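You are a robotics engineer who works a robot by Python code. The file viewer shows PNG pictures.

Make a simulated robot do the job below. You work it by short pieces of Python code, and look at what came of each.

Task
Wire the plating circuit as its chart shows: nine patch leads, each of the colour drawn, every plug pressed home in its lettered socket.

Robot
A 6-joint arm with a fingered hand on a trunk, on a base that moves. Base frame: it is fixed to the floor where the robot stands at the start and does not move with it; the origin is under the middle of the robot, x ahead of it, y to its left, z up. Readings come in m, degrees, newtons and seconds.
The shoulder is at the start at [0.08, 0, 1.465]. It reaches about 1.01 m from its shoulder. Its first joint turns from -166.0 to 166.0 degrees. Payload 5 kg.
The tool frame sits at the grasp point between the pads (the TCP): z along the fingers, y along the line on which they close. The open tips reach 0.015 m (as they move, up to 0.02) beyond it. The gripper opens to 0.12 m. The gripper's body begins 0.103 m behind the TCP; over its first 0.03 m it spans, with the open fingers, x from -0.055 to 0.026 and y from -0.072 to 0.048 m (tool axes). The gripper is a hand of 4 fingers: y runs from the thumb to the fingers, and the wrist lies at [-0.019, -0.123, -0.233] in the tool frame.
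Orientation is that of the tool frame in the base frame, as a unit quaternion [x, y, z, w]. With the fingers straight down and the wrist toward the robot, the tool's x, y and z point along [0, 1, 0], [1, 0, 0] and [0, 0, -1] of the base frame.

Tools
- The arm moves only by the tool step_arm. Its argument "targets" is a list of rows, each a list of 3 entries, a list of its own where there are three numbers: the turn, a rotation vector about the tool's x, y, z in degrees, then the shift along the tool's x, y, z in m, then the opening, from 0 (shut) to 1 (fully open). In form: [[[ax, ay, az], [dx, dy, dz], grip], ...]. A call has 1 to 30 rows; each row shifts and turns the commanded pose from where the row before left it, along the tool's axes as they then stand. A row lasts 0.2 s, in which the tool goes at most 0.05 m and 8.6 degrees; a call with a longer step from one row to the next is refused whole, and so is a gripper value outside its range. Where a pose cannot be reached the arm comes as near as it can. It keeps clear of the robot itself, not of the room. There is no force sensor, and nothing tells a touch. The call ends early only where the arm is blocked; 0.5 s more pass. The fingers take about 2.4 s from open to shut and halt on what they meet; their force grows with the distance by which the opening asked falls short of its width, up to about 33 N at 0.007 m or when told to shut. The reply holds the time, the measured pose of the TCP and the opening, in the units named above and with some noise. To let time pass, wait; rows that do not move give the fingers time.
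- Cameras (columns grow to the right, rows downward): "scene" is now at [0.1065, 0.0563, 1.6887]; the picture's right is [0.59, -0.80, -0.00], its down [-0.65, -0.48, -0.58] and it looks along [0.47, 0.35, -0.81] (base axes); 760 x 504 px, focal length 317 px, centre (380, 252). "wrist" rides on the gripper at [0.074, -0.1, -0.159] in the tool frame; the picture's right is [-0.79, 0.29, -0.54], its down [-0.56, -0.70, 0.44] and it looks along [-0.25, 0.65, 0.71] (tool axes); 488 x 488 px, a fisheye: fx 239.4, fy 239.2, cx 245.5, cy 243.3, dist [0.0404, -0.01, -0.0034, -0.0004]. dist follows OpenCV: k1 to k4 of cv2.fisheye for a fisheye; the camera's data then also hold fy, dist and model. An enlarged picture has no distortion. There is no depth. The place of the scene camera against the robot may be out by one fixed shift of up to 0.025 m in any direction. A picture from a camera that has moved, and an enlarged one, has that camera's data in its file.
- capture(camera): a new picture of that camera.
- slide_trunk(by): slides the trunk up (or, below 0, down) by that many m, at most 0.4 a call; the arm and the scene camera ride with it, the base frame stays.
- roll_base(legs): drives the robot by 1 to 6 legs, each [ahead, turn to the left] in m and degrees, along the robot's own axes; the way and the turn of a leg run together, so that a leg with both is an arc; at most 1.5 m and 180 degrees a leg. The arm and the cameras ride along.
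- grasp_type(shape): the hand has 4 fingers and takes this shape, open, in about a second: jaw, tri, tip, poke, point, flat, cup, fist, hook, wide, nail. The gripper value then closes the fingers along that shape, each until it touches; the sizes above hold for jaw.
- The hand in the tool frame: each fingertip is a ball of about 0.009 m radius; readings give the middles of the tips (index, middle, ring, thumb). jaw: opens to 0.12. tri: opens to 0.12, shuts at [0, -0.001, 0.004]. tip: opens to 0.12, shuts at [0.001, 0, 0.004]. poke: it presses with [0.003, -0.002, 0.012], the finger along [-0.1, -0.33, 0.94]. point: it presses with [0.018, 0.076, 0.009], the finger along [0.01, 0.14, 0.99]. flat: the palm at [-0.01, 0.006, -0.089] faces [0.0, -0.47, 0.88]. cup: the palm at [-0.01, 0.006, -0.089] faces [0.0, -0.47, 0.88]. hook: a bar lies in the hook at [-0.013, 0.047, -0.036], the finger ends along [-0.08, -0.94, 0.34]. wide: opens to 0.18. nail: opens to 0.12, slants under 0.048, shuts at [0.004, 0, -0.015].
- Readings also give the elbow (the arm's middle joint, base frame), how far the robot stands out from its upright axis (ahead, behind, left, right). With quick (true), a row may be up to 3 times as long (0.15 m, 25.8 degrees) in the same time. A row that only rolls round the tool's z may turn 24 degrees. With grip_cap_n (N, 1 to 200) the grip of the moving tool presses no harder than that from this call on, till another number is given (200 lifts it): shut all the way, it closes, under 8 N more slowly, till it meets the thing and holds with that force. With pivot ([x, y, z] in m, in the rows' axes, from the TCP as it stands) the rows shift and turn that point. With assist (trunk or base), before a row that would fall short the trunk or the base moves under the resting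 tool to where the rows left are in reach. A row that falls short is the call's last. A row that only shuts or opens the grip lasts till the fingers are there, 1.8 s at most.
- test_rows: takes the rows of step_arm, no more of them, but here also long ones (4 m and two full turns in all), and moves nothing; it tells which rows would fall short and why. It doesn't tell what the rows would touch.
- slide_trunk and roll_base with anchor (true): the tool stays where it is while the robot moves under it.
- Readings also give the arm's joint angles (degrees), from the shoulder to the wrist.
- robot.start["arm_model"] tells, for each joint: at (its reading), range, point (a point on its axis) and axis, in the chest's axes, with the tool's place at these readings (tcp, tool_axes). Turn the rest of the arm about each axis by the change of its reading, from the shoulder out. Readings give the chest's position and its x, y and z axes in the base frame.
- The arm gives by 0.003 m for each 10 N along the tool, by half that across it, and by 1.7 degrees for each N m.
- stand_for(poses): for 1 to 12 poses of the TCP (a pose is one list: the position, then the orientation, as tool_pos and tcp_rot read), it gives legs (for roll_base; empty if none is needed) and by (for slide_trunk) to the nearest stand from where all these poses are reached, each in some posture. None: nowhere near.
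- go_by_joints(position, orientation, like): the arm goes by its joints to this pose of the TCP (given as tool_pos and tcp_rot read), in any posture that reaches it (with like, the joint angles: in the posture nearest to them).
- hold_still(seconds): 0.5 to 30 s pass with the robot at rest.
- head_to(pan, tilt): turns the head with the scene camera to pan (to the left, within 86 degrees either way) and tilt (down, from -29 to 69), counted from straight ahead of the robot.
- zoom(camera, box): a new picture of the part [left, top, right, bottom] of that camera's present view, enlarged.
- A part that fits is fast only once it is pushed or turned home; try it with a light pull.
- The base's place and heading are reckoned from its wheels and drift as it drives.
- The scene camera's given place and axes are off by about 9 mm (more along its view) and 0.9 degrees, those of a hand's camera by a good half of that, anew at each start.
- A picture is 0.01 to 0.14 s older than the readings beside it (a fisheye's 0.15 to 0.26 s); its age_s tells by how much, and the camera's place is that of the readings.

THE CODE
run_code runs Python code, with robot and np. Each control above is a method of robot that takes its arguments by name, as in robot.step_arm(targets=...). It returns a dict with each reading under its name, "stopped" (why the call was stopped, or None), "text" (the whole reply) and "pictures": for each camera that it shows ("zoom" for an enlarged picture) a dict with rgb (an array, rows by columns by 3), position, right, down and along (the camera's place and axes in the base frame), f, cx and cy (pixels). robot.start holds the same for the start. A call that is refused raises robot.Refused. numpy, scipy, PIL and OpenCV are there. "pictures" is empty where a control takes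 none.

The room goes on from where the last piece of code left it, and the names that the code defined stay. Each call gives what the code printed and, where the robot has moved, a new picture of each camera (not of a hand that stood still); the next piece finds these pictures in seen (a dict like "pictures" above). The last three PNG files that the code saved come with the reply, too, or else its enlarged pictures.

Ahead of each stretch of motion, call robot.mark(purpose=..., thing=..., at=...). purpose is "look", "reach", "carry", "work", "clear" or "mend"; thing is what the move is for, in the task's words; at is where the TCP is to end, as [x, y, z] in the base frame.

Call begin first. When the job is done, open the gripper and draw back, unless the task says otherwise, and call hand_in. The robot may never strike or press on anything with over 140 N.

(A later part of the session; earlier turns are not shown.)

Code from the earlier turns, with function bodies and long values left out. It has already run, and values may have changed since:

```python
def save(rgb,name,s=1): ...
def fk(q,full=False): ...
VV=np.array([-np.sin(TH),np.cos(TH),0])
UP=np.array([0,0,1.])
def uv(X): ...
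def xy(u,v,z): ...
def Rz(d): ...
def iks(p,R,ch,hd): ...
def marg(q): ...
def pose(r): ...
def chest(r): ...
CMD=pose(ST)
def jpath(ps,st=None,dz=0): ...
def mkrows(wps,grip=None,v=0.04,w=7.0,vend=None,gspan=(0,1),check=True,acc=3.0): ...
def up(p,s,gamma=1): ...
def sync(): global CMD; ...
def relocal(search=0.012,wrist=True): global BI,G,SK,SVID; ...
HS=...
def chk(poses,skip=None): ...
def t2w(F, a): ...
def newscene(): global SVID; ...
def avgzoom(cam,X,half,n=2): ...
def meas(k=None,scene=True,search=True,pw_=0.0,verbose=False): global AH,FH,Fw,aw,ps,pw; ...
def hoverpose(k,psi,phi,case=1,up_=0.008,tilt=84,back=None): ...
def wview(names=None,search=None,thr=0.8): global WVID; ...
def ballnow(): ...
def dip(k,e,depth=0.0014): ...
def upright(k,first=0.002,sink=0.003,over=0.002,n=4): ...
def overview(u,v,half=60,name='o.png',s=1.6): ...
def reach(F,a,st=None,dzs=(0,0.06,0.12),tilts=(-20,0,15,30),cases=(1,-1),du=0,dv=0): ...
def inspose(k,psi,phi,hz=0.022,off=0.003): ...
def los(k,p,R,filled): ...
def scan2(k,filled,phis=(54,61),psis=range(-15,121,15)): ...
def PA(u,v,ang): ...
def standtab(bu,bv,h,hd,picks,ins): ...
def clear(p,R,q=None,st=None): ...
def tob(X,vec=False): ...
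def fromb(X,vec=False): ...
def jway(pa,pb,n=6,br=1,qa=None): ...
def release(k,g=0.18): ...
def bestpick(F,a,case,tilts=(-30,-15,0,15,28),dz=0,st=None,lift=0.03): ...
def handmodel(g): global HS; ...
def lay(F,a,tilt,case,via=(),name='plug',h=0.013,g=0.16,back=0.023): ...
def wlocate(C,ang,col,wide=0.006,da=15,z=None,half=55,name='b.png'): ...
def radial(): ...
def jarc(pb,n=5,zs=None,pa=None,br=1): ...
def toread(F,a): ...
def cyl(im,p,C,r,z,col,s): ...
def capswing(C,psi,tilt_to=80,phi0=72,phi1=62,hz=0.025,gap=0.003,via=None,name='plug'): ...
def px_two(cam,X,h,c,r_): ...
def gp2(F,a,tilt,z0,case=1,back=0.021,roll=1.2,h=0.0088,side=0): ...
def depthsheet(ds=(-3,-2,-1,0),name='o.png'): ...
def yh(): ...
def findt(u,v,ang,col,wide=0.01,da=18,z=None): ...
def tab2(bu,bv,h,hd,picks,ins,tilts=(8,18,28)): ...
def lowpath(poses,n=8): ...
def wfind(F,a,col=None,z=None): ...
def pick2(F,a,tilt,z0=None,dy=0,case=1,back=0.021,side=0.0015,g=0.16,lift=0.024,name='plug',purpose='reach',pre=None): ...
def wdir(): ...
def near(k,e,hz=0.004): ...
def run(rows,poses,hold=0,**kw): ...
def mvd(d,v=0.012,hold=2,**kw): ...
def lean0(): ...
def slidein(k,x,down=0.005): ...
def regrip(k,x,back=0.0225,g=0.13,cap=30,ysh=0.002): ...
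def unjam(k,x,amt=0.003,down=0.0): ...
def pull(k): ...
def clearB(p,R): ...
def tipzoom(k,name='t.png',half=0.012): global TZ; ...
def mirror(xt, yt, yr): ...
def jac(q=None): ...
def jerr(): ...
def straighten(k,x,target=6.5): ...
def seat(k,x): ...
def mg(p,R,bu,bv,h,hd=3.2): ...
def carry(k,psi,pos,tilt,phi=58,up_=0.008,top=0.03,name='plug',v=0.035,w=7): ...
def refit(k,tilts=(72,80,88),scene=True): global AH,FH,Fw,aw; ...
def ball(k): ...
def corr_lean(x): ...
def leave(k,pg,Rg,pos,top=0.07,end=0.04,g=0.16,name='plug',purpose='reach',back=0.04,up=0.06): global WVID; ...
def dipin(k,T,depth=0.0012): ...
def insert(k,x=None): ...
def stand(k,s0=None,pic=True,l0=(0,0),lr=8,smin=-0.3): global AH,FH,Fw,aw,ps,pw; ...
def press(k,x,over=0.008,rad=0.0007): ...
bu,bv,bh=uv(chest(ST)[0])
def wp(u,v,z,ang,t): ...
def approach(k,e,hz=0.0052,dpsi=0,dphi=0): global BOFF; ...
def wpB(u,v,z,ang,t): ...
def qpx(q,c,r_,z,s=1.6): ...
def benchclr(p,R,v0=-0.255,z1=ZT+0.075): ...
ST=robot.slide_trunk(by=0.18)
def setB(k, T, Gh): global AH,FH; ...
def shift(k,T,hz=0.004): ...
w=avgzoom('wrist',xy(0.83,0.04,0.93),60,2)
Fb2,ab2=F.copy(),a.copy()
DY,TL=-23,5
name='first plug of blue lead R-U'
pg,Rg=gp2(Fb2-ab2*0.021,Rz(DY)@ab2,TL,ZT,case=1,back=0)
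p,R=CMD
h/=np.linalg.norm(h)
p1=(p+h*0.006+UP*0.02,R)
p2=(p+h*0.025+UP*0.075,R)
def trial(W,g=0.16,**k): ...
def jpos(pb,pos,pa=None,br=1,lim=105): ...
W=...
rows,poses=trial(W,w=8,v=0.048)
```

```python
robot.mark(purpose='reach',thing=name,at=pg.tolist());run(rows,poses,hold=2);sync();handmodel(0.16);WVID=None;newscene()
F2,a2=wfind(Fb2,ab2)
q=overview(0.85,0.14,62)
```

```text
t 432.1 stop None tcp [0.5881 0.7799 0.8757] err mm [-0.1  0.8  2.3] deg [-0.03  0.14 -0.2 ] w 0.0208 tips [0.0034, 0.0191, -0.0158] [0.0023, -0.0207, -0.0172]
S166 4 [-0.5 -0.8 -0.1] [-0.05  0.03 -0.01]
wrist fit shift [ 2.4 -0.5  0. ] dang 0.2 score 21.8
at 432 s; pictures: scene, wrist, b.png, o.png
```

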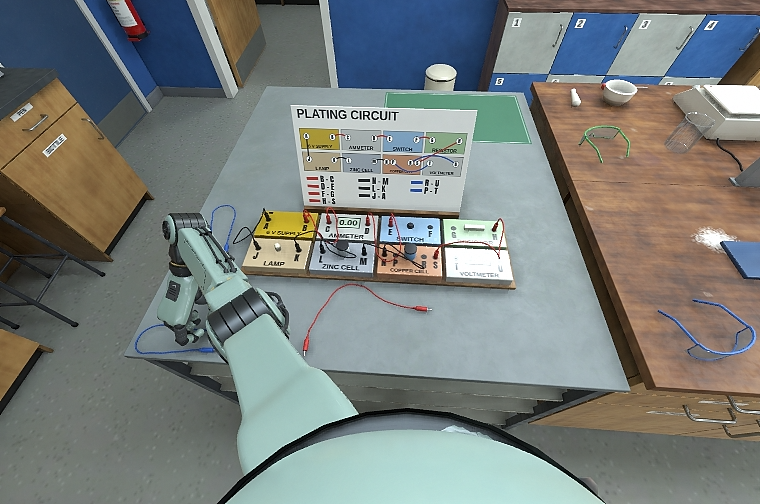

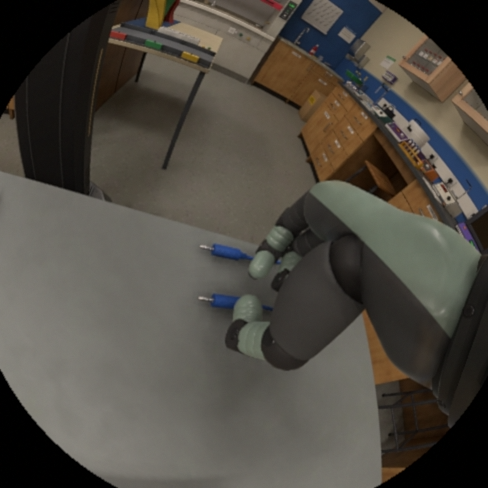

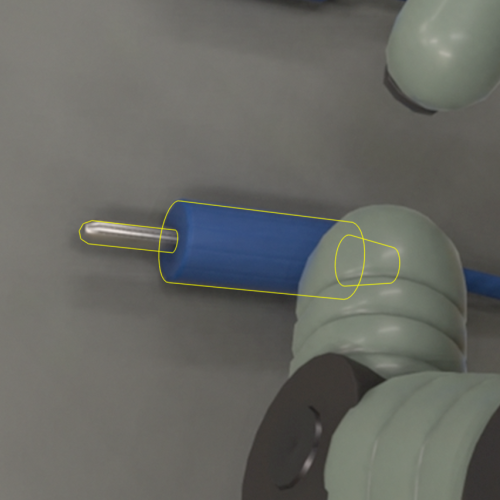

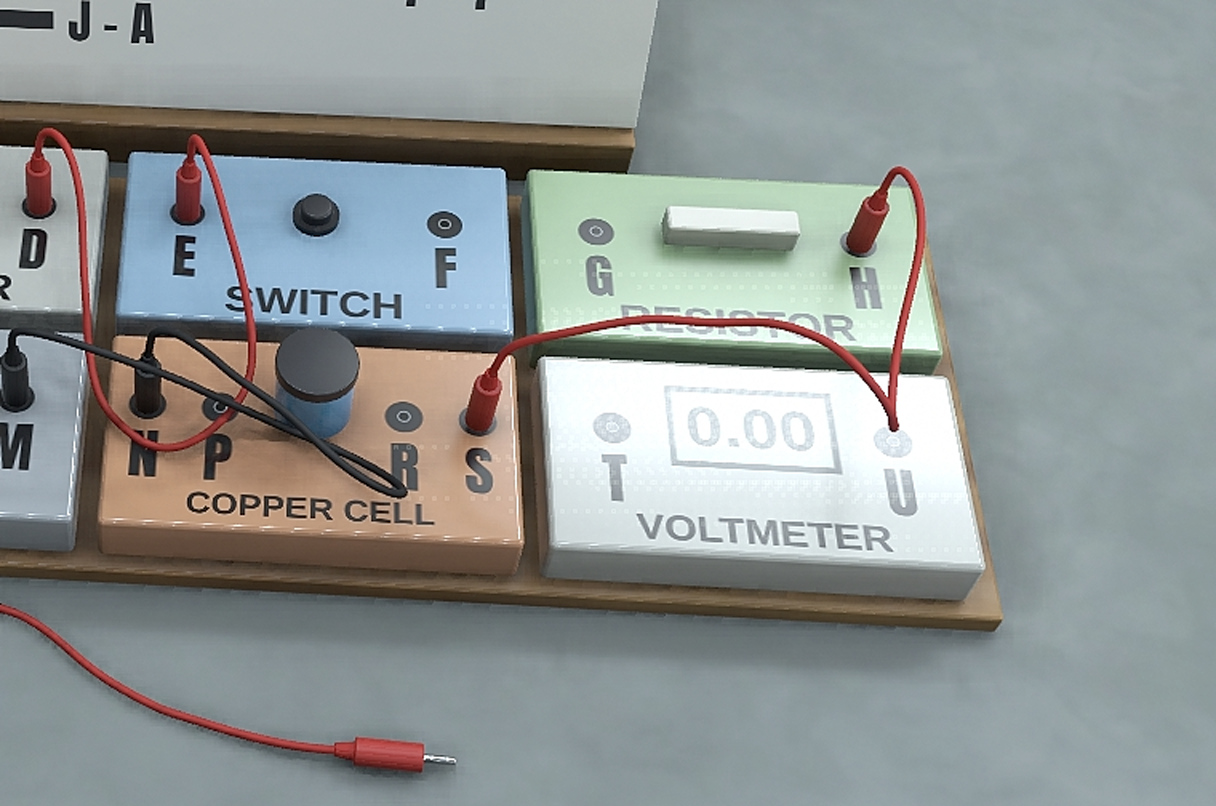

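```python
def ray(p,c,r_,s):
    d=p['along']+p['right']*(c/s-p['cx'])/p['f']+p['down']*(r_/s-p['cy'])/p['f'];return p['position'],d/np.linalg.norm(d)
def tri_curve(pa,ptsa,sa,pb,polyb,sb):
    out=[]
    B=np.vstack([np.linspace(x,y,20) for x,y in zip(polyb,polyb[1:])])
    for c,r_ in ptsa:
        o1,d1=ray(pa,c,r_,sa);best=None
        for c2,r2 in B:
            o2,d2=ray(pb,c2,r2,sb);t=np.linalg.lstsq(np.c_[d1,-d2],o2-o1,rcond=None)[0];X=o1+d1*t[0];e=np.linalg.norm(X-o2-d2*t[1])
            if best is None or e<best[0]:best=(e,X)
        out.append(best[1]);print((c,r_),uv(best[1]).round(3),'h %.0f err %.1f'%((best[1][2]-0.8895)*1000,best[0]*1000))
    return out
lo=tri_curve(w,[(500,395),(458,520),(500,660),(630,742)],2,q,np.array([(920,200),(915,280),(898,350),(892,428)]),1.6)
hi=tri_curve(w,[(770,670),(808,550),(790,430)],2,q,np.array([(892,428),(885,395),(850,355),(800,328),(700,320)]),1.6)
RING=np.array([SK['H']+UP*0.055+xy(0,-0.01,0)-xy(0,0,0)]+lo+hi+[xy(0.825,0.15,0.965),SK['S']+UP*0.052])
RD=np.vstack([np.linspace(x,y,8) for x,y in zip(RING,RING[1:])])
handmodel(0)
for psi in (0,30,45,60,75,90,105):
    p_,R_=inspose('U',psi,62);C=HS[:,:3]@R_.T+p_;D=np.linalg.norm(C[:,None]-RD[None],axis=2)-HS[:,3:4];print(psi,'%.0f'%(D.min()*1000),np.unravel_index(D.argmin(),D.shape),(D.min(0)<0).sum(),mg(p_,R_,bu,bv,1.42))
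handmodel(0.16);print(np.round(HS,3))
```

```text
(500, 395) [0.838 0.033 0.935] h 46 err 0.1
(458, 520) [0.81  0.038 0.933] h 44 err 0.2
(500, 660) [0.788 0.045 0.946] h 57 err 2.0
(630, 742) [0.781 0.053 0.97 ] h 80 err 0.4
(770, 670) [0.793 0.072 0.988] h 99 err 0.3
(808, 550) [0.806 0.091 0.989] h 100 err 0.4
(790, 430) [0.814 0.114 0.981] h 91 err 0.2
0 -8 (np.int64(18), np.int64(11)) 21 27[J2 10 J4 86]
30 -9 (np.int64(18), np.int64(13)) 19 20[J2 4 J4 94]
45 -8 (np.int64(18), np.int64(14)) 22 22[J2 5 J4 92]
60 -12 (np.int64(27), np.int64(39)) 19 27[J2 10 J4 86]
75 -7 (np.int64(26), np.int64(36)) 13 24[J2 17 J4 77]
90 -6 (np.int64(19), np.int64(17)) 12 13[J2 26 J4 62]
105 -6 (np.int64(20), np.int64(20)) 8 -1[J2 39 J4 40]
[[ 0.005  0.02  -0.015  0.009]
 [ 0.003 -0.022 -0.016  0.009]
 [ 0.005  0.03  -0.017  0.009]
 [ 0.004  0.04  -0.019  0.012]
 [ 0.005  0.046 -0.03   0.011]
 [ 0.006  0.052 -0.042  0.013]
 [ 0.007  0.047 -0.056  0.012]
 [ 0.008  0.036 -0.073  0.014]
 [ 0.008  0.03  -0.09   0.016]
 [ 0.003 -0.036 -0.02   0.01 ]
 [ 0.003 -0.052 -0.024  0.012]
 [ 0.003 -0.055 -0.04   0.012]
 [ 0.003 -0.057 -0.053  0.013]
 [ 0.003 -0.059 -0.066  0.014]
 [ 0.004 -0.045 -0.08   0.019]
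 [ 0.005 -0.036 -0.095  0.02 ]
 [ 0.005 -0.028 -0.11   0.021]
 [-0.012 -0.003 -0.056  0.009]
 [-0.012  0.003 -0.036  0.011]
 [-0.013  0.015 -0.038  0.01 ]
 [-0.014  0.028 -0.04   0.012]
 [-0.033 -0.008 -0.066  0.009]
 [-0.033 -0.001 -0.046  0.011]
 [-0.034  0.012 -0.047  0.01 ]
 [-0.036  0.024 -0.048  0.012]
 [-0.037  0.028 -0.066  0.012]
 [-0.04   0.029 -0.08   0.014]
 [-0.043  0.03  -0.095  0.016]
 [-0.04   0.01  -0.115  0.02 ]
 [-0.038 -0.015 -0.125  0.022]
 [-0.036 -0.04  -0.135  0.023]
 [ 0.007  0.012 -0.108  0.02 ]
 [ 0.005 -0.007 -0.117  0.022]
 [ 0.004 -0.026 -0.126  0.023]
 [ 0.002 -0.045 -0.135  0.025]
 [-0.019 -0.06  -0.15   0.042]
 [ 0.077 -0.108 -0.167  0.02 ]
 [ 0.06  -0.105 -0.172  0.012]
 [ 0.04  -0.1   -0.178  0.013]
 [ 0.02  -0.095 -0.185  0.014]
 [-0.019 -0.09  -0.19   0.048]
 [-0.019 -0.123 -0.233  0.06 ]]
at 432 s; pictures: none, as the robot has not moved
```

```python
FH,AH=pick2(Fb2*0.4+F2*0.6,ab2,TL,dy=DY,case=1,g=0.16,side=0.0008,name=name)
```

```text
plan: rows 5 margin 10 jump 0 min|j6| 98 clear [ 0.     0.248 -0.001] qend [ -42.   49.    0.   28.   33.  -98. -114.]
nearest obstacle J 121
t 433.5 stop None tcp [0.5887 0.7798 0.8432] err mm [-0.2  0.8  0.3] deg [ 0.02 -0.12  0.21] w 0.0208 tips [0.0034, 0.0191, -0.0158] [0.0023, -0.0207, -0.0172]
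tips above surface [8.6 9. ] mid-plug [-0.5  1.6  3.1]
t 434.2 stop None tcp [0.5896 0.7813 0.8433] err mm [0.7 2.2 0.4] deg [ 0.02 -0.12  0.21] w 0.0112 tips [0.0049, 0.0138, -0.0151] [0.0021, -0.0163, -0.0177]
t 435.3 stop None tcp [0.5887 0.7804 0.8655] err mm [-0.2  1.3 -1.4] deg [ 0.02 -0.12  0.21] w 0.006 tips [0.0058, 0.0111, -0.0151] [0.0032, -0.0156, -0.0172]
tip gap 26.9
at 435 s; pictures: scene, wrist
```

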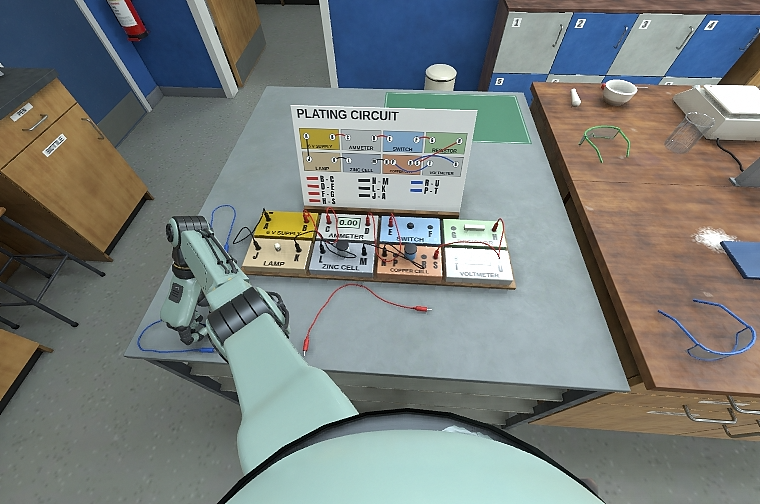

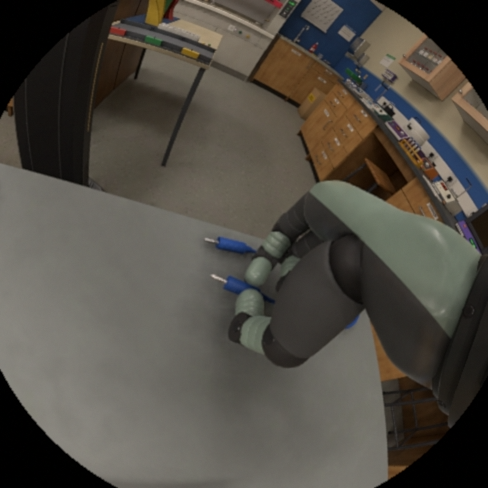

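```python
ph,Rh=hoverpose('U',85,64,tilt=86)
h=-Rh[:,2].copy();h[2]=0;h/=np.linalg.norm(h);print(uv(h),uv(ph))
pre=(ph+h*0.06+UP*0.014-VV*0.015,Rh)
pos=[(0.63,0.73,0.95),(0.665,0.62,1.05),(0.68,0.48,1.14),(0.68,0.33,1.16),(0.66,0.18,1.10),(0.66,0.04,1.01)]
W=jpos(pre,pos)+[(ph,Rh)]
rows,poses=trial(W,None,w=8,v=0.04);lowpath(poses);chk(poses)
print([ (uv(R_@AH).round(1)).tolist() for p_,R_ in poses[::4]])
```

```text
[-0.9962  0.0872  0.    ] [0.8462 0.0258 0.9278]
plan: rows 32 margin 7 jump 1 min|j6| 83 clear [0.023 0.161 0.021] qend [  49.   24.    0.   71.   69.  -83. -156.]
[0.5895 0.7794 0.867 ] [ -42.   46.    0.   39.   34. -104. -110.] 11 [0.024 0.247 0.023]
[0.5973 0.7698 0.8831] [ -39.   40.    0.   54.   36. -107. -105.] 8 [0.04  0.236 0.038]
[0.6159 0.7469 0.9213] [ -34.   31.    0.   76.   42. -107.  -99.] 8 [0.078 0.23  0.076]
[0.6388 0.7021 0.9752] [ -26.   23.    0.   96.   49. -106.  -93.] 9 [0.129 0.243 0.128]
[0.6567 0.6435 1.0276] [ -17.   18.    0.  109.   56. -106.  -90.] 9 [0.145 0.258 0.177]
[0.669  0.5799 1.0755] [  -6.   15.    0.  118.   64. -106.  -87.] 9 [0.143 0.279 0.21 ]
[0.6763 0.5118 1.1179] [   6.   14.    0.  125.   73. -106.  -86.] 9 [0.144 0.303 0.244]
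[0.6798 0.4361 1.1449] [  18.   12.    0.  128.   81. -105.  -88.] 10 [0.15  0.308 0.267]
[0.6792 0.3561 1.1533] [  31.   10.    0.  130.   86. -105.  -93.] 10 [0.161 0.315 0.274]
[0.6729 0.2774 1.1387] [  43.    7.    0.  129.   87. -106. -101.] 9 [0.176 0.328 0.264]
[0.664  0.2035 1.1078] [  53.    4.    0.  126.   85. -106. -113.] 9 [0.191 0.342 0.241]
[0.6601 0.1327 1.0694] [  60.    4.    0.  120.   81. -106. -124.] 9 [0.193 0.348 0.211]
[0.6651 0.0662 1.0248] [  64.    7.    0.  110.   76. -105. -135.] 10 [0.158 0.341 0.168]
[0.7168 0.0293 0.9794] [  60.   12.    0.   97.   71.  -98. -145.] 17 [0.105 0.289 0.104]
[0.7879 0.0183 0.9433] [  54.   18.    0.   81.   69.  -90. -153.] 19 [0.047 0.22  0.047]
[0.8397 0.0248 0.9294] [  49.   23.    0.   72.   69.  -83. -156.] 16 [0.033 0.168 0.033]
(0.59 0.78 -0.016) (0.62 0.75 0.037) (0.66 0.64 0.138) (0.68 0.51 0.218) (0.68 0.36 0.244) (0.66 0.20 0.187) (0.67 0.07 0.118) (0.79 0.02 0.038)
nearest obstacle H 87
[[-0.4, -0.9, -0.0], [-0.5, -0.8, -0.2], [-0.7, -0.5, -0.5], [-0.7, -0.2, -0.7], [-0.6, 0.1, -0.8], [-0.4, 0.2, -0.9], [-0.4, 0.1, -0.9], [-0.4, 0.0, -0.9]]
at 435 s; pictures: none, as the robot has not moved
```

```python
pos=[(0.62,0.73,0.95),(0.64,0.62,1.05),(0.635,0.48,1.14),(0.61,0.33,1.16),(0.58,0.18,1.10),(0.58,0.03,1.02),(0.66,-0.025,0.975)]
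W=jpos(pre,pos)+[(ph,Rh)]
rows,poses=trial(W,None,w=8,v=0.04);lowpath(poses);chk(poses)
print(robot.test_rows(targets=rows[:30])['text'][:300])
```

```text
plan: rows 35 margin 7 jump 2 min|j6| 83 clear [0.023 0.161 0.021] qend [  49.   24.    0.   71.   69.  -83. -156.]
[0.5892 0.7795 0.8669] [ -42.   46.    0.   39.   34. -104. -110.] 11 [0.024 0.248 0.022]
[0.5948 0.7705 0.882 ] [ -40.   40.    0.   54.   36. -107. -105.] 8 [0.039 0.239 0.037]
[0.6079 0.7494 0.9173] [ -35.   31.    0.   76.   41. -108.  -99.] 7 [0.074 0.236 0.072]
[0.6237 0.7077 0.9698] [ -28.   22.    0.   97.   48. -106.  -93.] 9 [0.124 0.255 0.122]
[0.6342 0.6488 1.0231] [ -18.   16.    0.  111.   56. -106.  -89.] 9 [0.147 0.274 0.173]
[0.6383 0.5854 1.0718] [  -7.   12.    0.  121.   66. -105.  -86.] 10 [0.149 0.299 0.219]
[0.6361 0.5178 1.1147] [   6.    9.    0.  128.   78. -105.  -85.] 10 [0.156 0.327 0.257]
[0.6285 0.4435 1.1432] [  21.    5.    0.  132.   89. -105.  -87.] 10 [0.172 0.358 0.284]
[0.6157 0.3652 1.1533] [  38.    1.    0.  133.   98. -105.  -92.] 10 [0.196 0.377 0.292]
[0.6014 0.2875 1.1421] [  53.   -4.    0.  132.  101. -106. -101.] 9 [0.218 0.399 0.279]
[0.5876 0.2141 1.1131] [  67.   -8.    0.  130.   99. -106. -114.] 8 [0.21 0.42 0.25]
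[0.5806 0.1418 1.0793] [  75.   -7.    0.  125.   94. -107. -125.] 8 [0.197 0.425 0.217]
[0.58   0.071  1.0419] [  78.   -3.    0.  120.   85. -107. -135.] 8 [0.178 0.421 0.183]
[0.6097 0.0099 1.0035] [  75.    4.    0.  109.   76. -105. -143.] 10 [0.146 0.393 0.146]
[ 0.6768 -0.0158  0.9717] [  67.   14.    0.   94.   70. -103. -148.] 12 [0.113 0.334 0.114]
[0.7512 0.0046 0.9511] [  58.   17.    0.   85.   69.  -94. -152.] 20 [0.062 0.258 0.062]
[0.8205 0.0216 0.9339] [  51.   21.    0.   75.   69.  -86. -155.] 17 [0.038 0.188 0.037]
[0.8462 0.0258 0.9278] [  49.   24.    0.   71.   69.  -83. -156.] 16 [0.032 0.161 0.031]
(0.59 0.78 -0.016) (0.61 0.75 0.033) (0.63 0.65 0.133) (0.64 0.52 0.211) (0.62 0.37 0.215) (0.59 0.21 0.151) (0.58 0.07 0.109) (0.68 -0.02 0.073) (0.82 0.02 0.028)
nearest obstacle H 87
every row is in reach
fingertips at the last pose, as now bent (base frame): [[0.684, 0.15, 0.962], [0.647, 0.131, 1.001], [0.65, 0.129, 1.024], [0.686, 0.124, 0.965]]
at 435 s; pictures: scene, wrist
```

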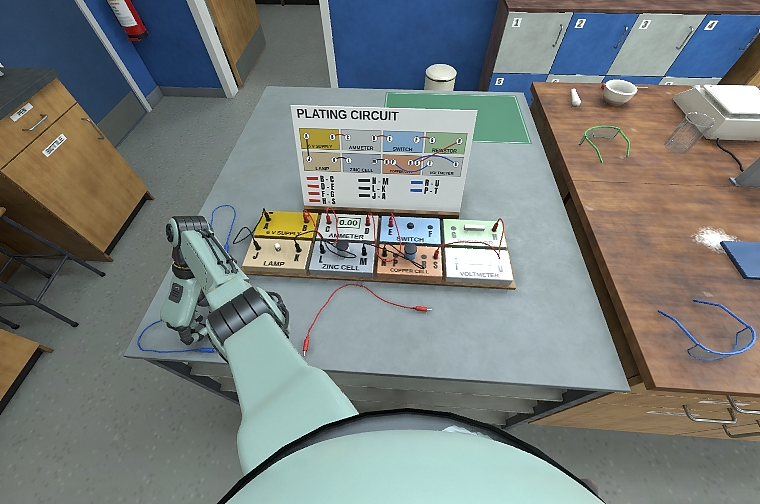

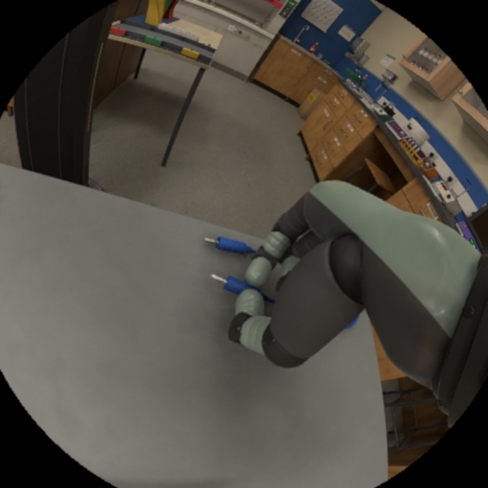

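```python
rows,poses=mkrows(W[:-1],None,w=8,v=0.042)
robot.mark(purpose='carry',thing=name+' to socket U',at=ph.tolist());run(rows,poses,hold=2 if len(rows)<=28 else 0)
q=overview(0.70,0.2,110)
```

```text
plan: rows 33 margin 7 jump 2 min|j6| 90 clear [0.023 0.222 0.021] qend [  54.   18.    0.   81.   69.  -90. -154.]
t 443.0 stop None tcp [0.7867 0.0135 0.9409] err mm [ 0.2 -2.5 -0.9] deg [0.03 0.21 0.22] w 0.0055 tips [0.0058, 0.0111, -0.0151] [0.003, -0.0134, -0.0171]
at 443 s; pictures: scene, wrist, o.png
```

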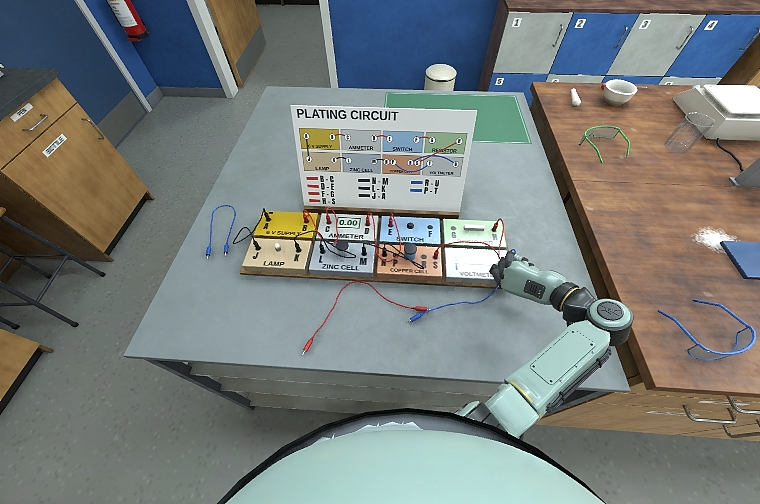

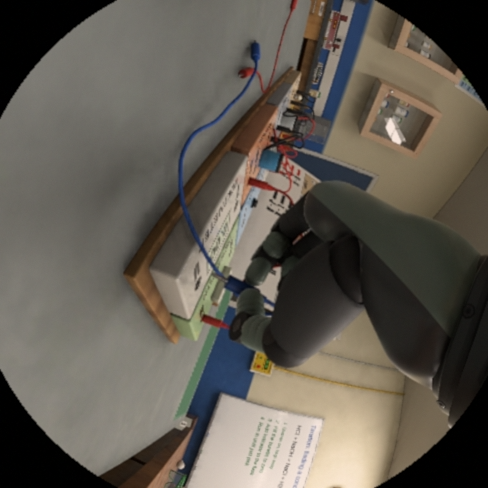

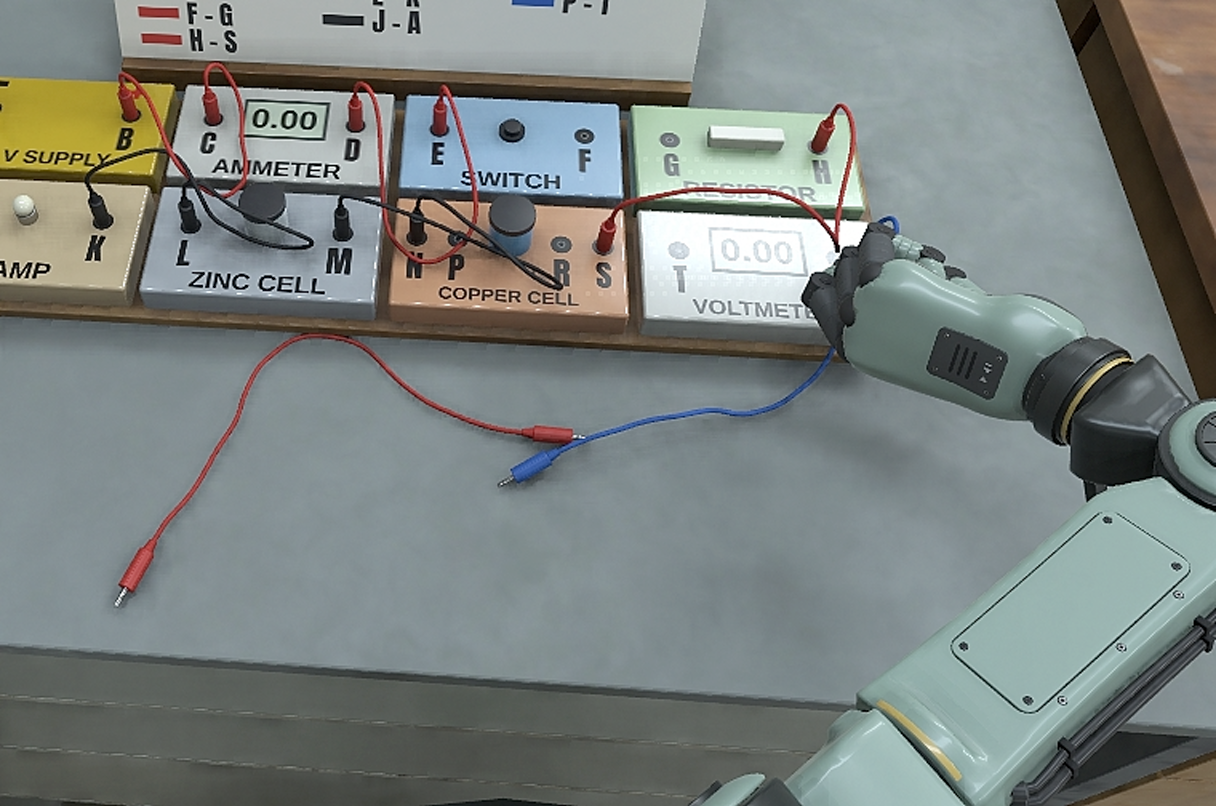

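```python
wview();Fw,aw=t2w(FH,AH)
w=avgzoom('wrist',Fw,85,2);save(up(w,2,.7),'w.png')
q=overview(0.80,0.01,35)
```

```text
W167 F0.89 G0.92 R0.87 T0.91 U0.90 res 0.11 [-0.4 -1.2  1.5] [0.14 0.02 0.02]
at 444 s; pictures: w.png, o.png
```

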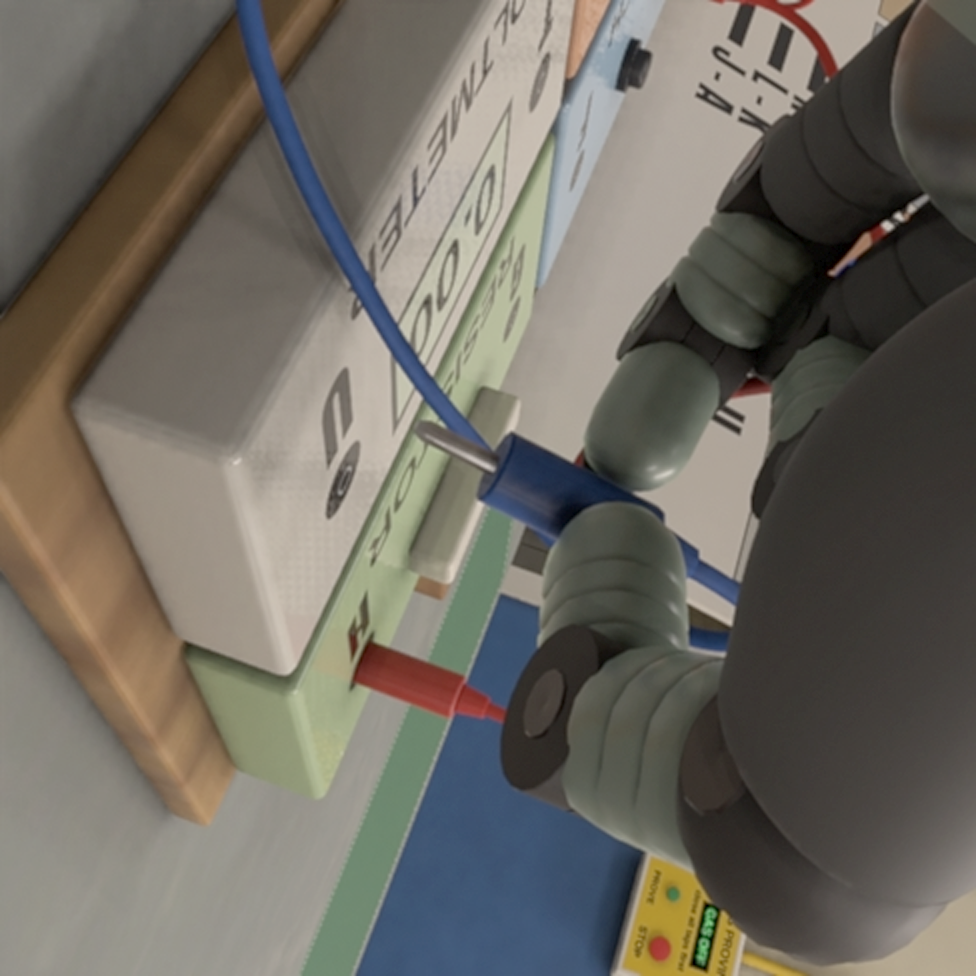

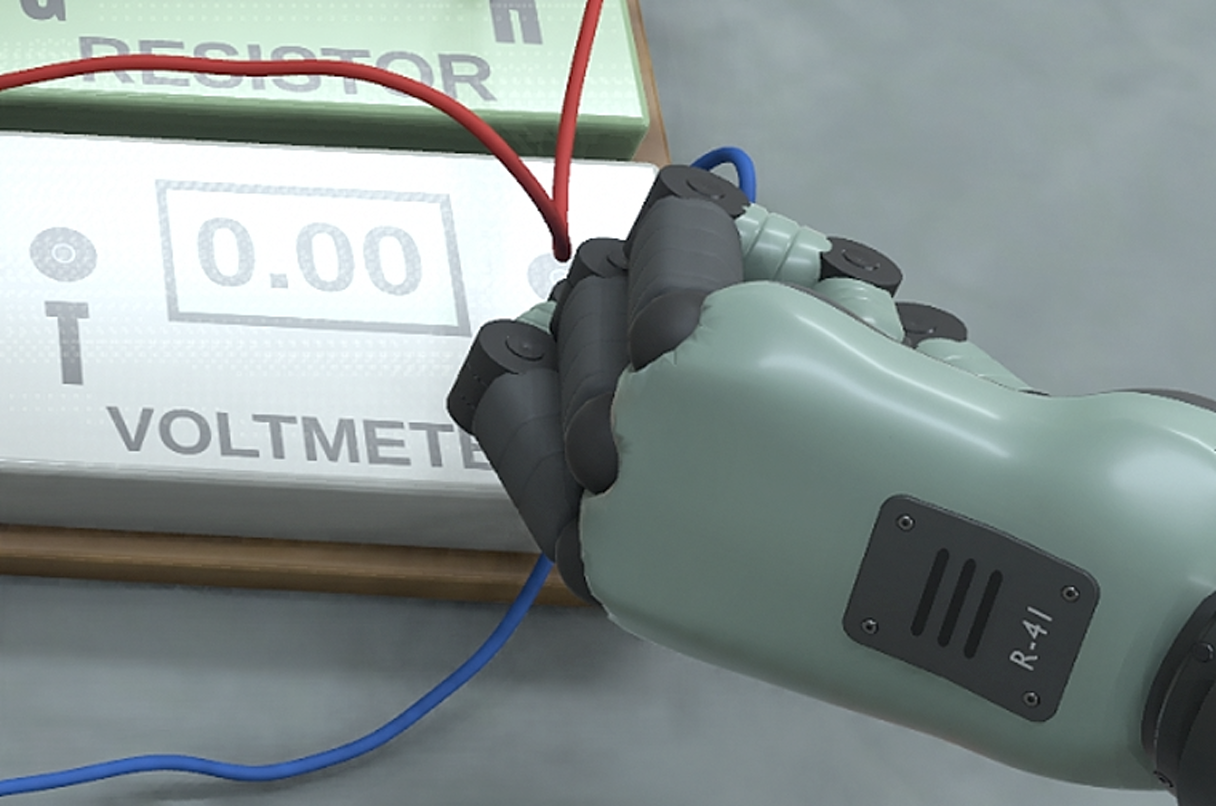

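```python
ph,Rh=hoverpose('U',85,64,tilt=86,up_=0.009)
rows,poses=mkrows([(ph+h*0.02+UP*0.003-VV*0.006,Rh),(ph,Rh)],None,v=0.018);chk(poses);run(rows,poses,hold=2);newscene()
e=meas('U')
```

```text
plan: rows 7 margin 16 jump 0 min|j6| 83 clear [0.033 0.162 0.032] qend [  49.   24.    0.   71.   69.  -83. -156.]
nearest obstacle H 87
t 445.5 stop None tcp [0.8467 0.0238 0.928 ] err mm [ 0.6 -1.  -0.8] deg [-0.12  0.21  0.19] w 0.0035 tips [0.0049, 0.0096, -0.0136] [0.0036, -0.0141, -0.0161]
S168 4 [-0.8 -0.8  0.2] [-0.05  0.05 -0.03]
W169 F0.90 G0.93 R0.84 T0.94 res 0.09 [ 0.1 -0.9  1.7] [-0.14  0.05 -0.02]
in hand F [22.8 -2.2 -3.1] tilt 82.1 yaw 0.0 tip [36.7 -2.2 -1.1] grip back 20.0 off [-1.3 -0.   9. ]
ball-socket mm [7.1 1.5 7.2] axis [-0.31   0.033 -0.95 ] lean 18.2
at 447 s; pictures: scene, wrist, ih.png
```

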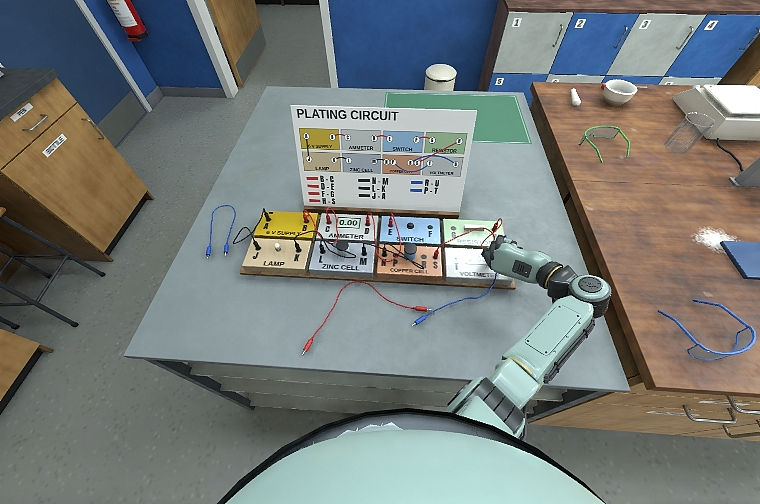

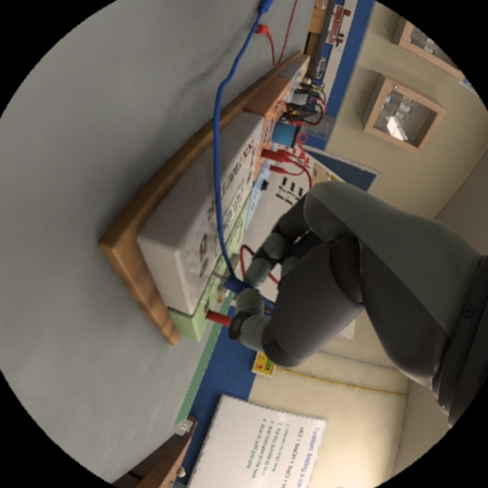

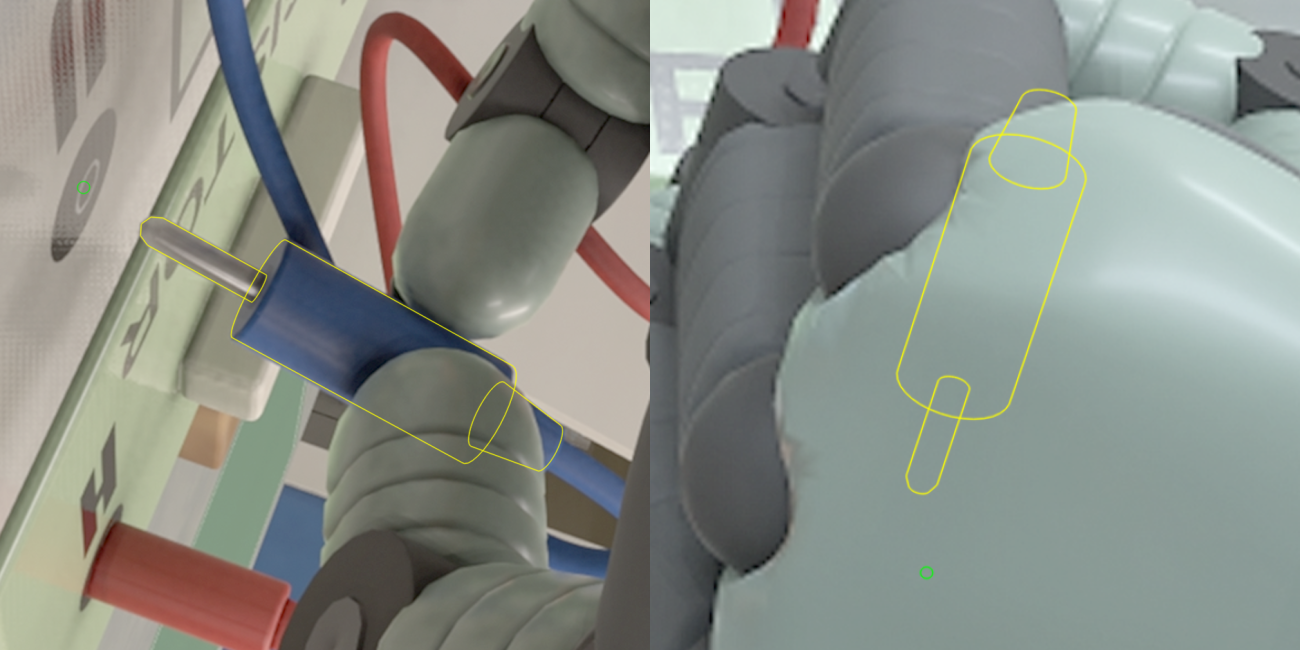

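```python
SCN=False
e=refit('U',(-8,-16,-24),scene=False)
tipzoom('U',half=0.016)
```

```text
27.5 30.4 [ 0.  -0.1 -0.7 -0.1 -9. ] tilt 82.1 yaw 0.1 [23.  -2.5 -3.7]
  27.5 30.4 [ 0.  -0.1 -0.7 -0.1 -9. ] tilt 82.1 yaw 0.1 [23.  -2.5 -3.6]
  27.5 30.4 [ 0.  -0.1 -0.7 -0.1 -9. ] tilt 82.2 yaw 0.1 [23.  -2.5 -3.6]
  27.5 30.4 [ 0.  -0.1 -0.7 -0.1 -9. ] tilt 82.2 yaw 0.1 [23.  -2.5 -3.6]
  27.5 30.4 [ 0.  -0.1 -0.7 -0.1 -9. ] tilt 82.1 yaw 0.1 [23.  -2.5 -3.6]
in hand F [23.  -2.5 -3.7] tilt 82.1 yaw 0.1 tip [36.9 -2.5 -1.7] grip back 20.1 off [-1.2 -0.3  8.4]
ball-socket mm [6.4 1.3 7.3] lean 18.2
tipzoom: far [ 0.89  0.46 -0.  ] right [ 0.46 -0.89  0.  ] elev 12.6
at 447 s; pictures: ih.png, t.png
```

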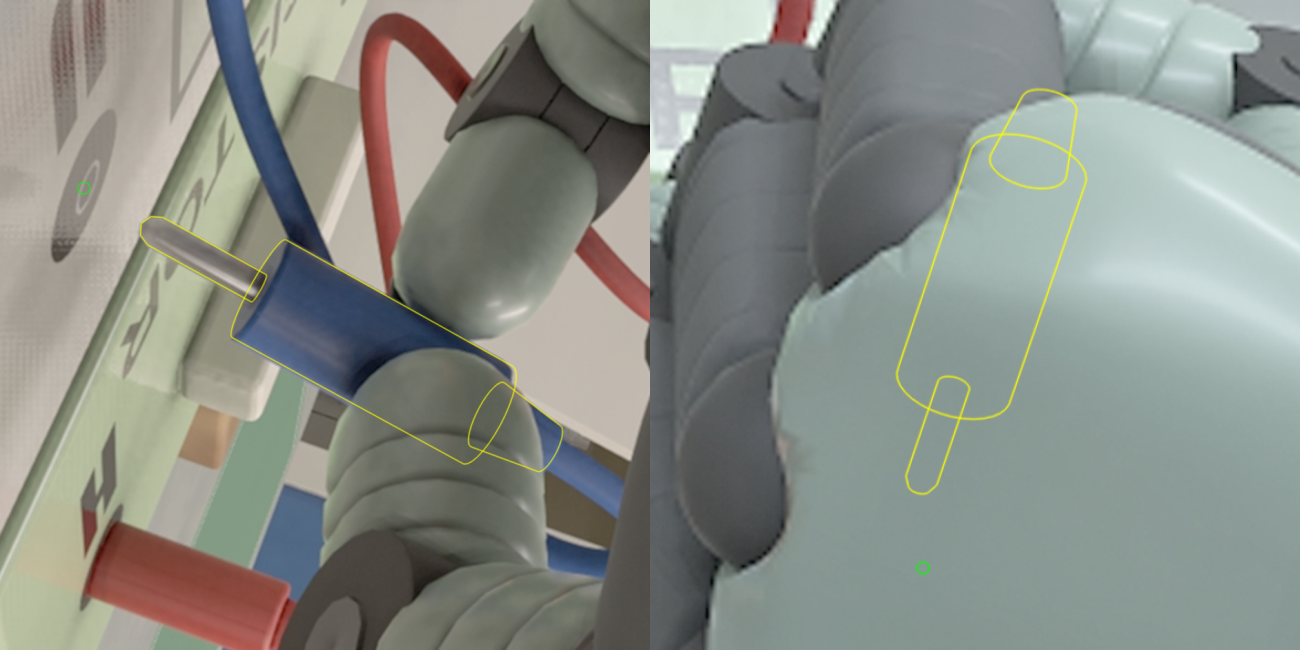

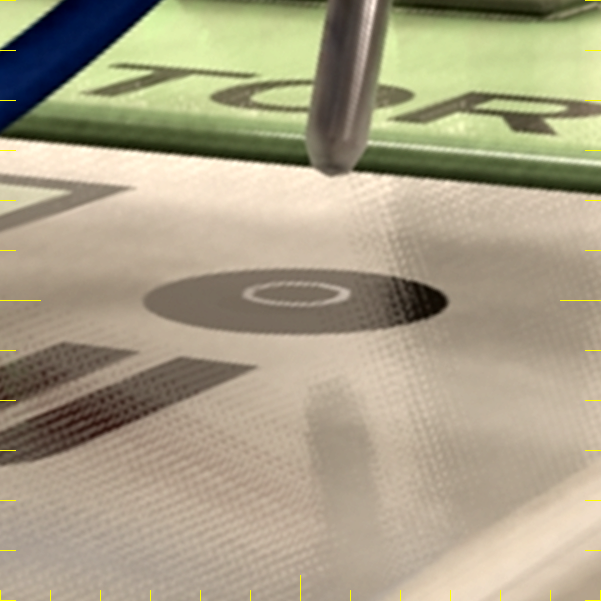

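```python
T=mirror(335,177,377)
robot.mark(purpose='work',thing='plug into socket U',at=(pose(ST)[0]-T-UP*0.013).tolist())
shift('U',T,0.0042)
```

```text
by mirror: far 5.6 right 1.9 ball height 7.2 [5.9 0.9 7.2]
t 447.7 stop None tcp [0.8411 0.0234 0.9251] err mm [ 0.8 -0.4 -0.7] deg [0.04 0.11 0.22] w 0.0035 tips [0.0049, 0.0096, -0.0136] [0.0036, -0.0141, -0.0161]
   asked [-5.9 -0.9 -3. ] went [-5.7 -0.3 -2.9]
W170 F0.89 G0.92 R0.83 T0.91 res 0.07 [ 0.3 -1.   0.5] [-0.1  -0.06 -0.03]
tipzoom: far [ 0.9   0.44 -0.  ] right [ 0.44 -0.9   0.  ] elev 11.1
at 448 s; pictures: scene, wrist, t.png
```

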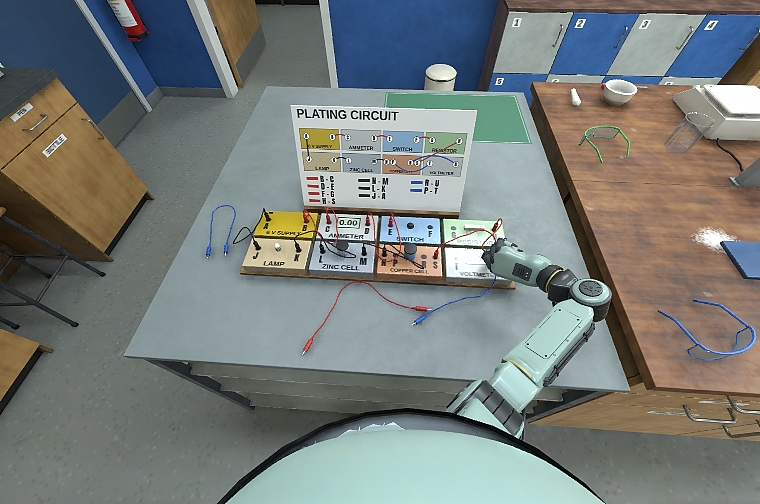

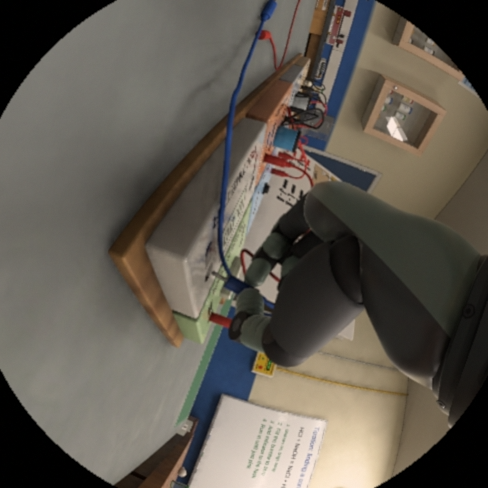

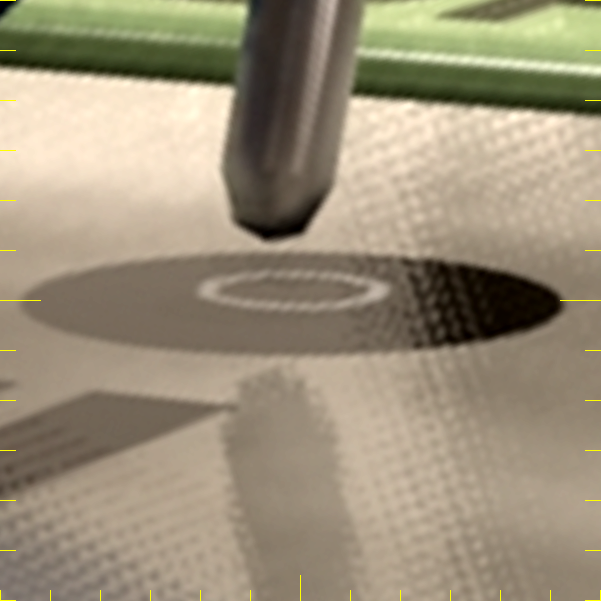

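```python
T=mirror(283,238,364);dipin('U',T,depth=0.0015)
```

```text
by mirror: far -0.2 right -0.5 ball height 3.5 [-0.4  0.4  3.5]
t 448.6 stop None tcp [0.8405 0.0216 0.9191] err mm [-0.1 -1.8 -1.7] deg [0.04 0.11 0.22] w 0.0035 tips [0.0043, 0.0108, -0.013] [0.0036, -0.0141, -0.0161]
   asked [ 0.4 -0.4 -5. ] went [-0.6 -1.8 -6. ]
W171 F0.89 G0.91 R0.80 T0.92 res 0.06 [-0.3 -0.7  0.4] [-0.14  0.    0.03]
tipzoom: far [ 0.89  0.45 -0.  ] right [ 0.45 -0.89  0.  ] elev 10.0
at 449 s; pictures: scene, wrist, t.png
```

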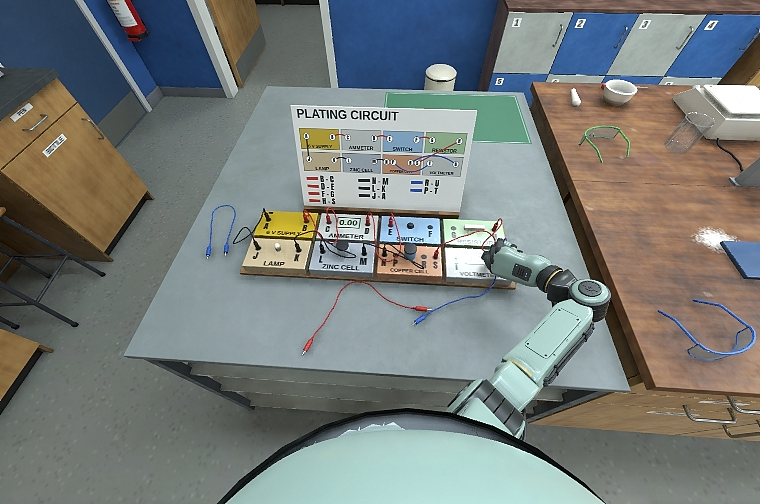

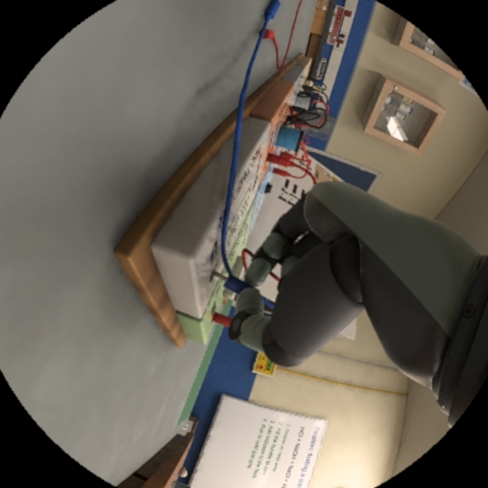

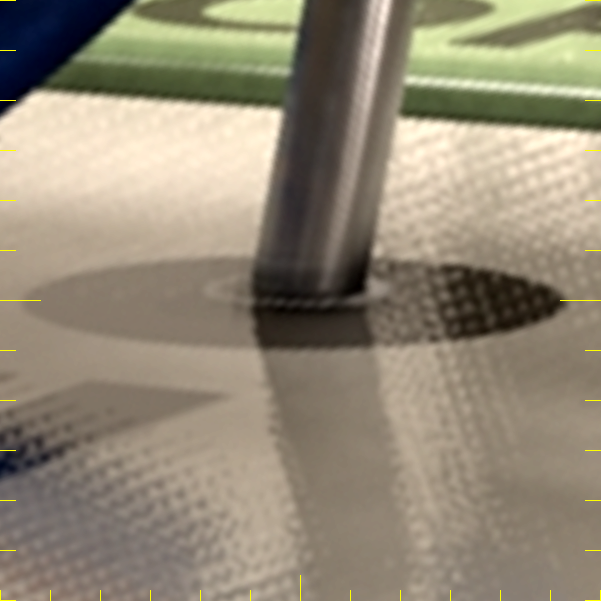

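```python
print(lean0());x=stand('U',11,l0=lean0())
```

```text
(18, -2)
W172 F0.88 G0.91 R0.80 T0.92 res 0.05 [-0.3 -0.6  0.4] [-0.14  0.01  0.03]
in hand F [23.2 -2.4 -4.1] tilt 82.8 yaw 0.6 tip [37.1 -2.3 -2.3] grip back 20.4 off [-1.  -0.9  7.9]
pin showing 12.3 mm, top leans fwd 18.7 left -2.6 deg [0.  0.3] score 38.0
at 449 s; pictures: ih.png
```

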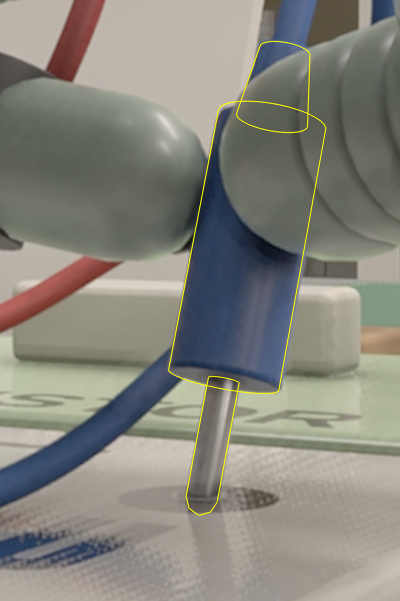

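```python
x=straighten('U',x)
```

```text
shift [-11.1   1.2  -0. ] down 6.6
nearest obstacle H 96
t 450.1 stop None tcp [0.8293 0.0245 0.9146] err mm [-0.1 -0.2 -1.4] deg [-0.21  0.1   0.24] w 0.0023 tips [0.0048, 0.0101, -0.0137] [0.0024, -0.0133, -0.0171]
W173 F0.86 G0.89 R0.83 T0.90 res 0.14 [ 0.2 -2.5  0.5] [ 0.    0.12 -0.05]
in hand F [19.5 -3.1  1.5] tilt 64.0 yaw -1.4 tip [32.1 -3.4  7.6] grip back 21.7 off [-3.6 -1.   7.4]
pin showing 7.3 mm, top leans fwd 0.3 left 1.1 deg [-0.   0.3] score 32.7
at 450 s; pictures: scene, wrist, ih.png
```

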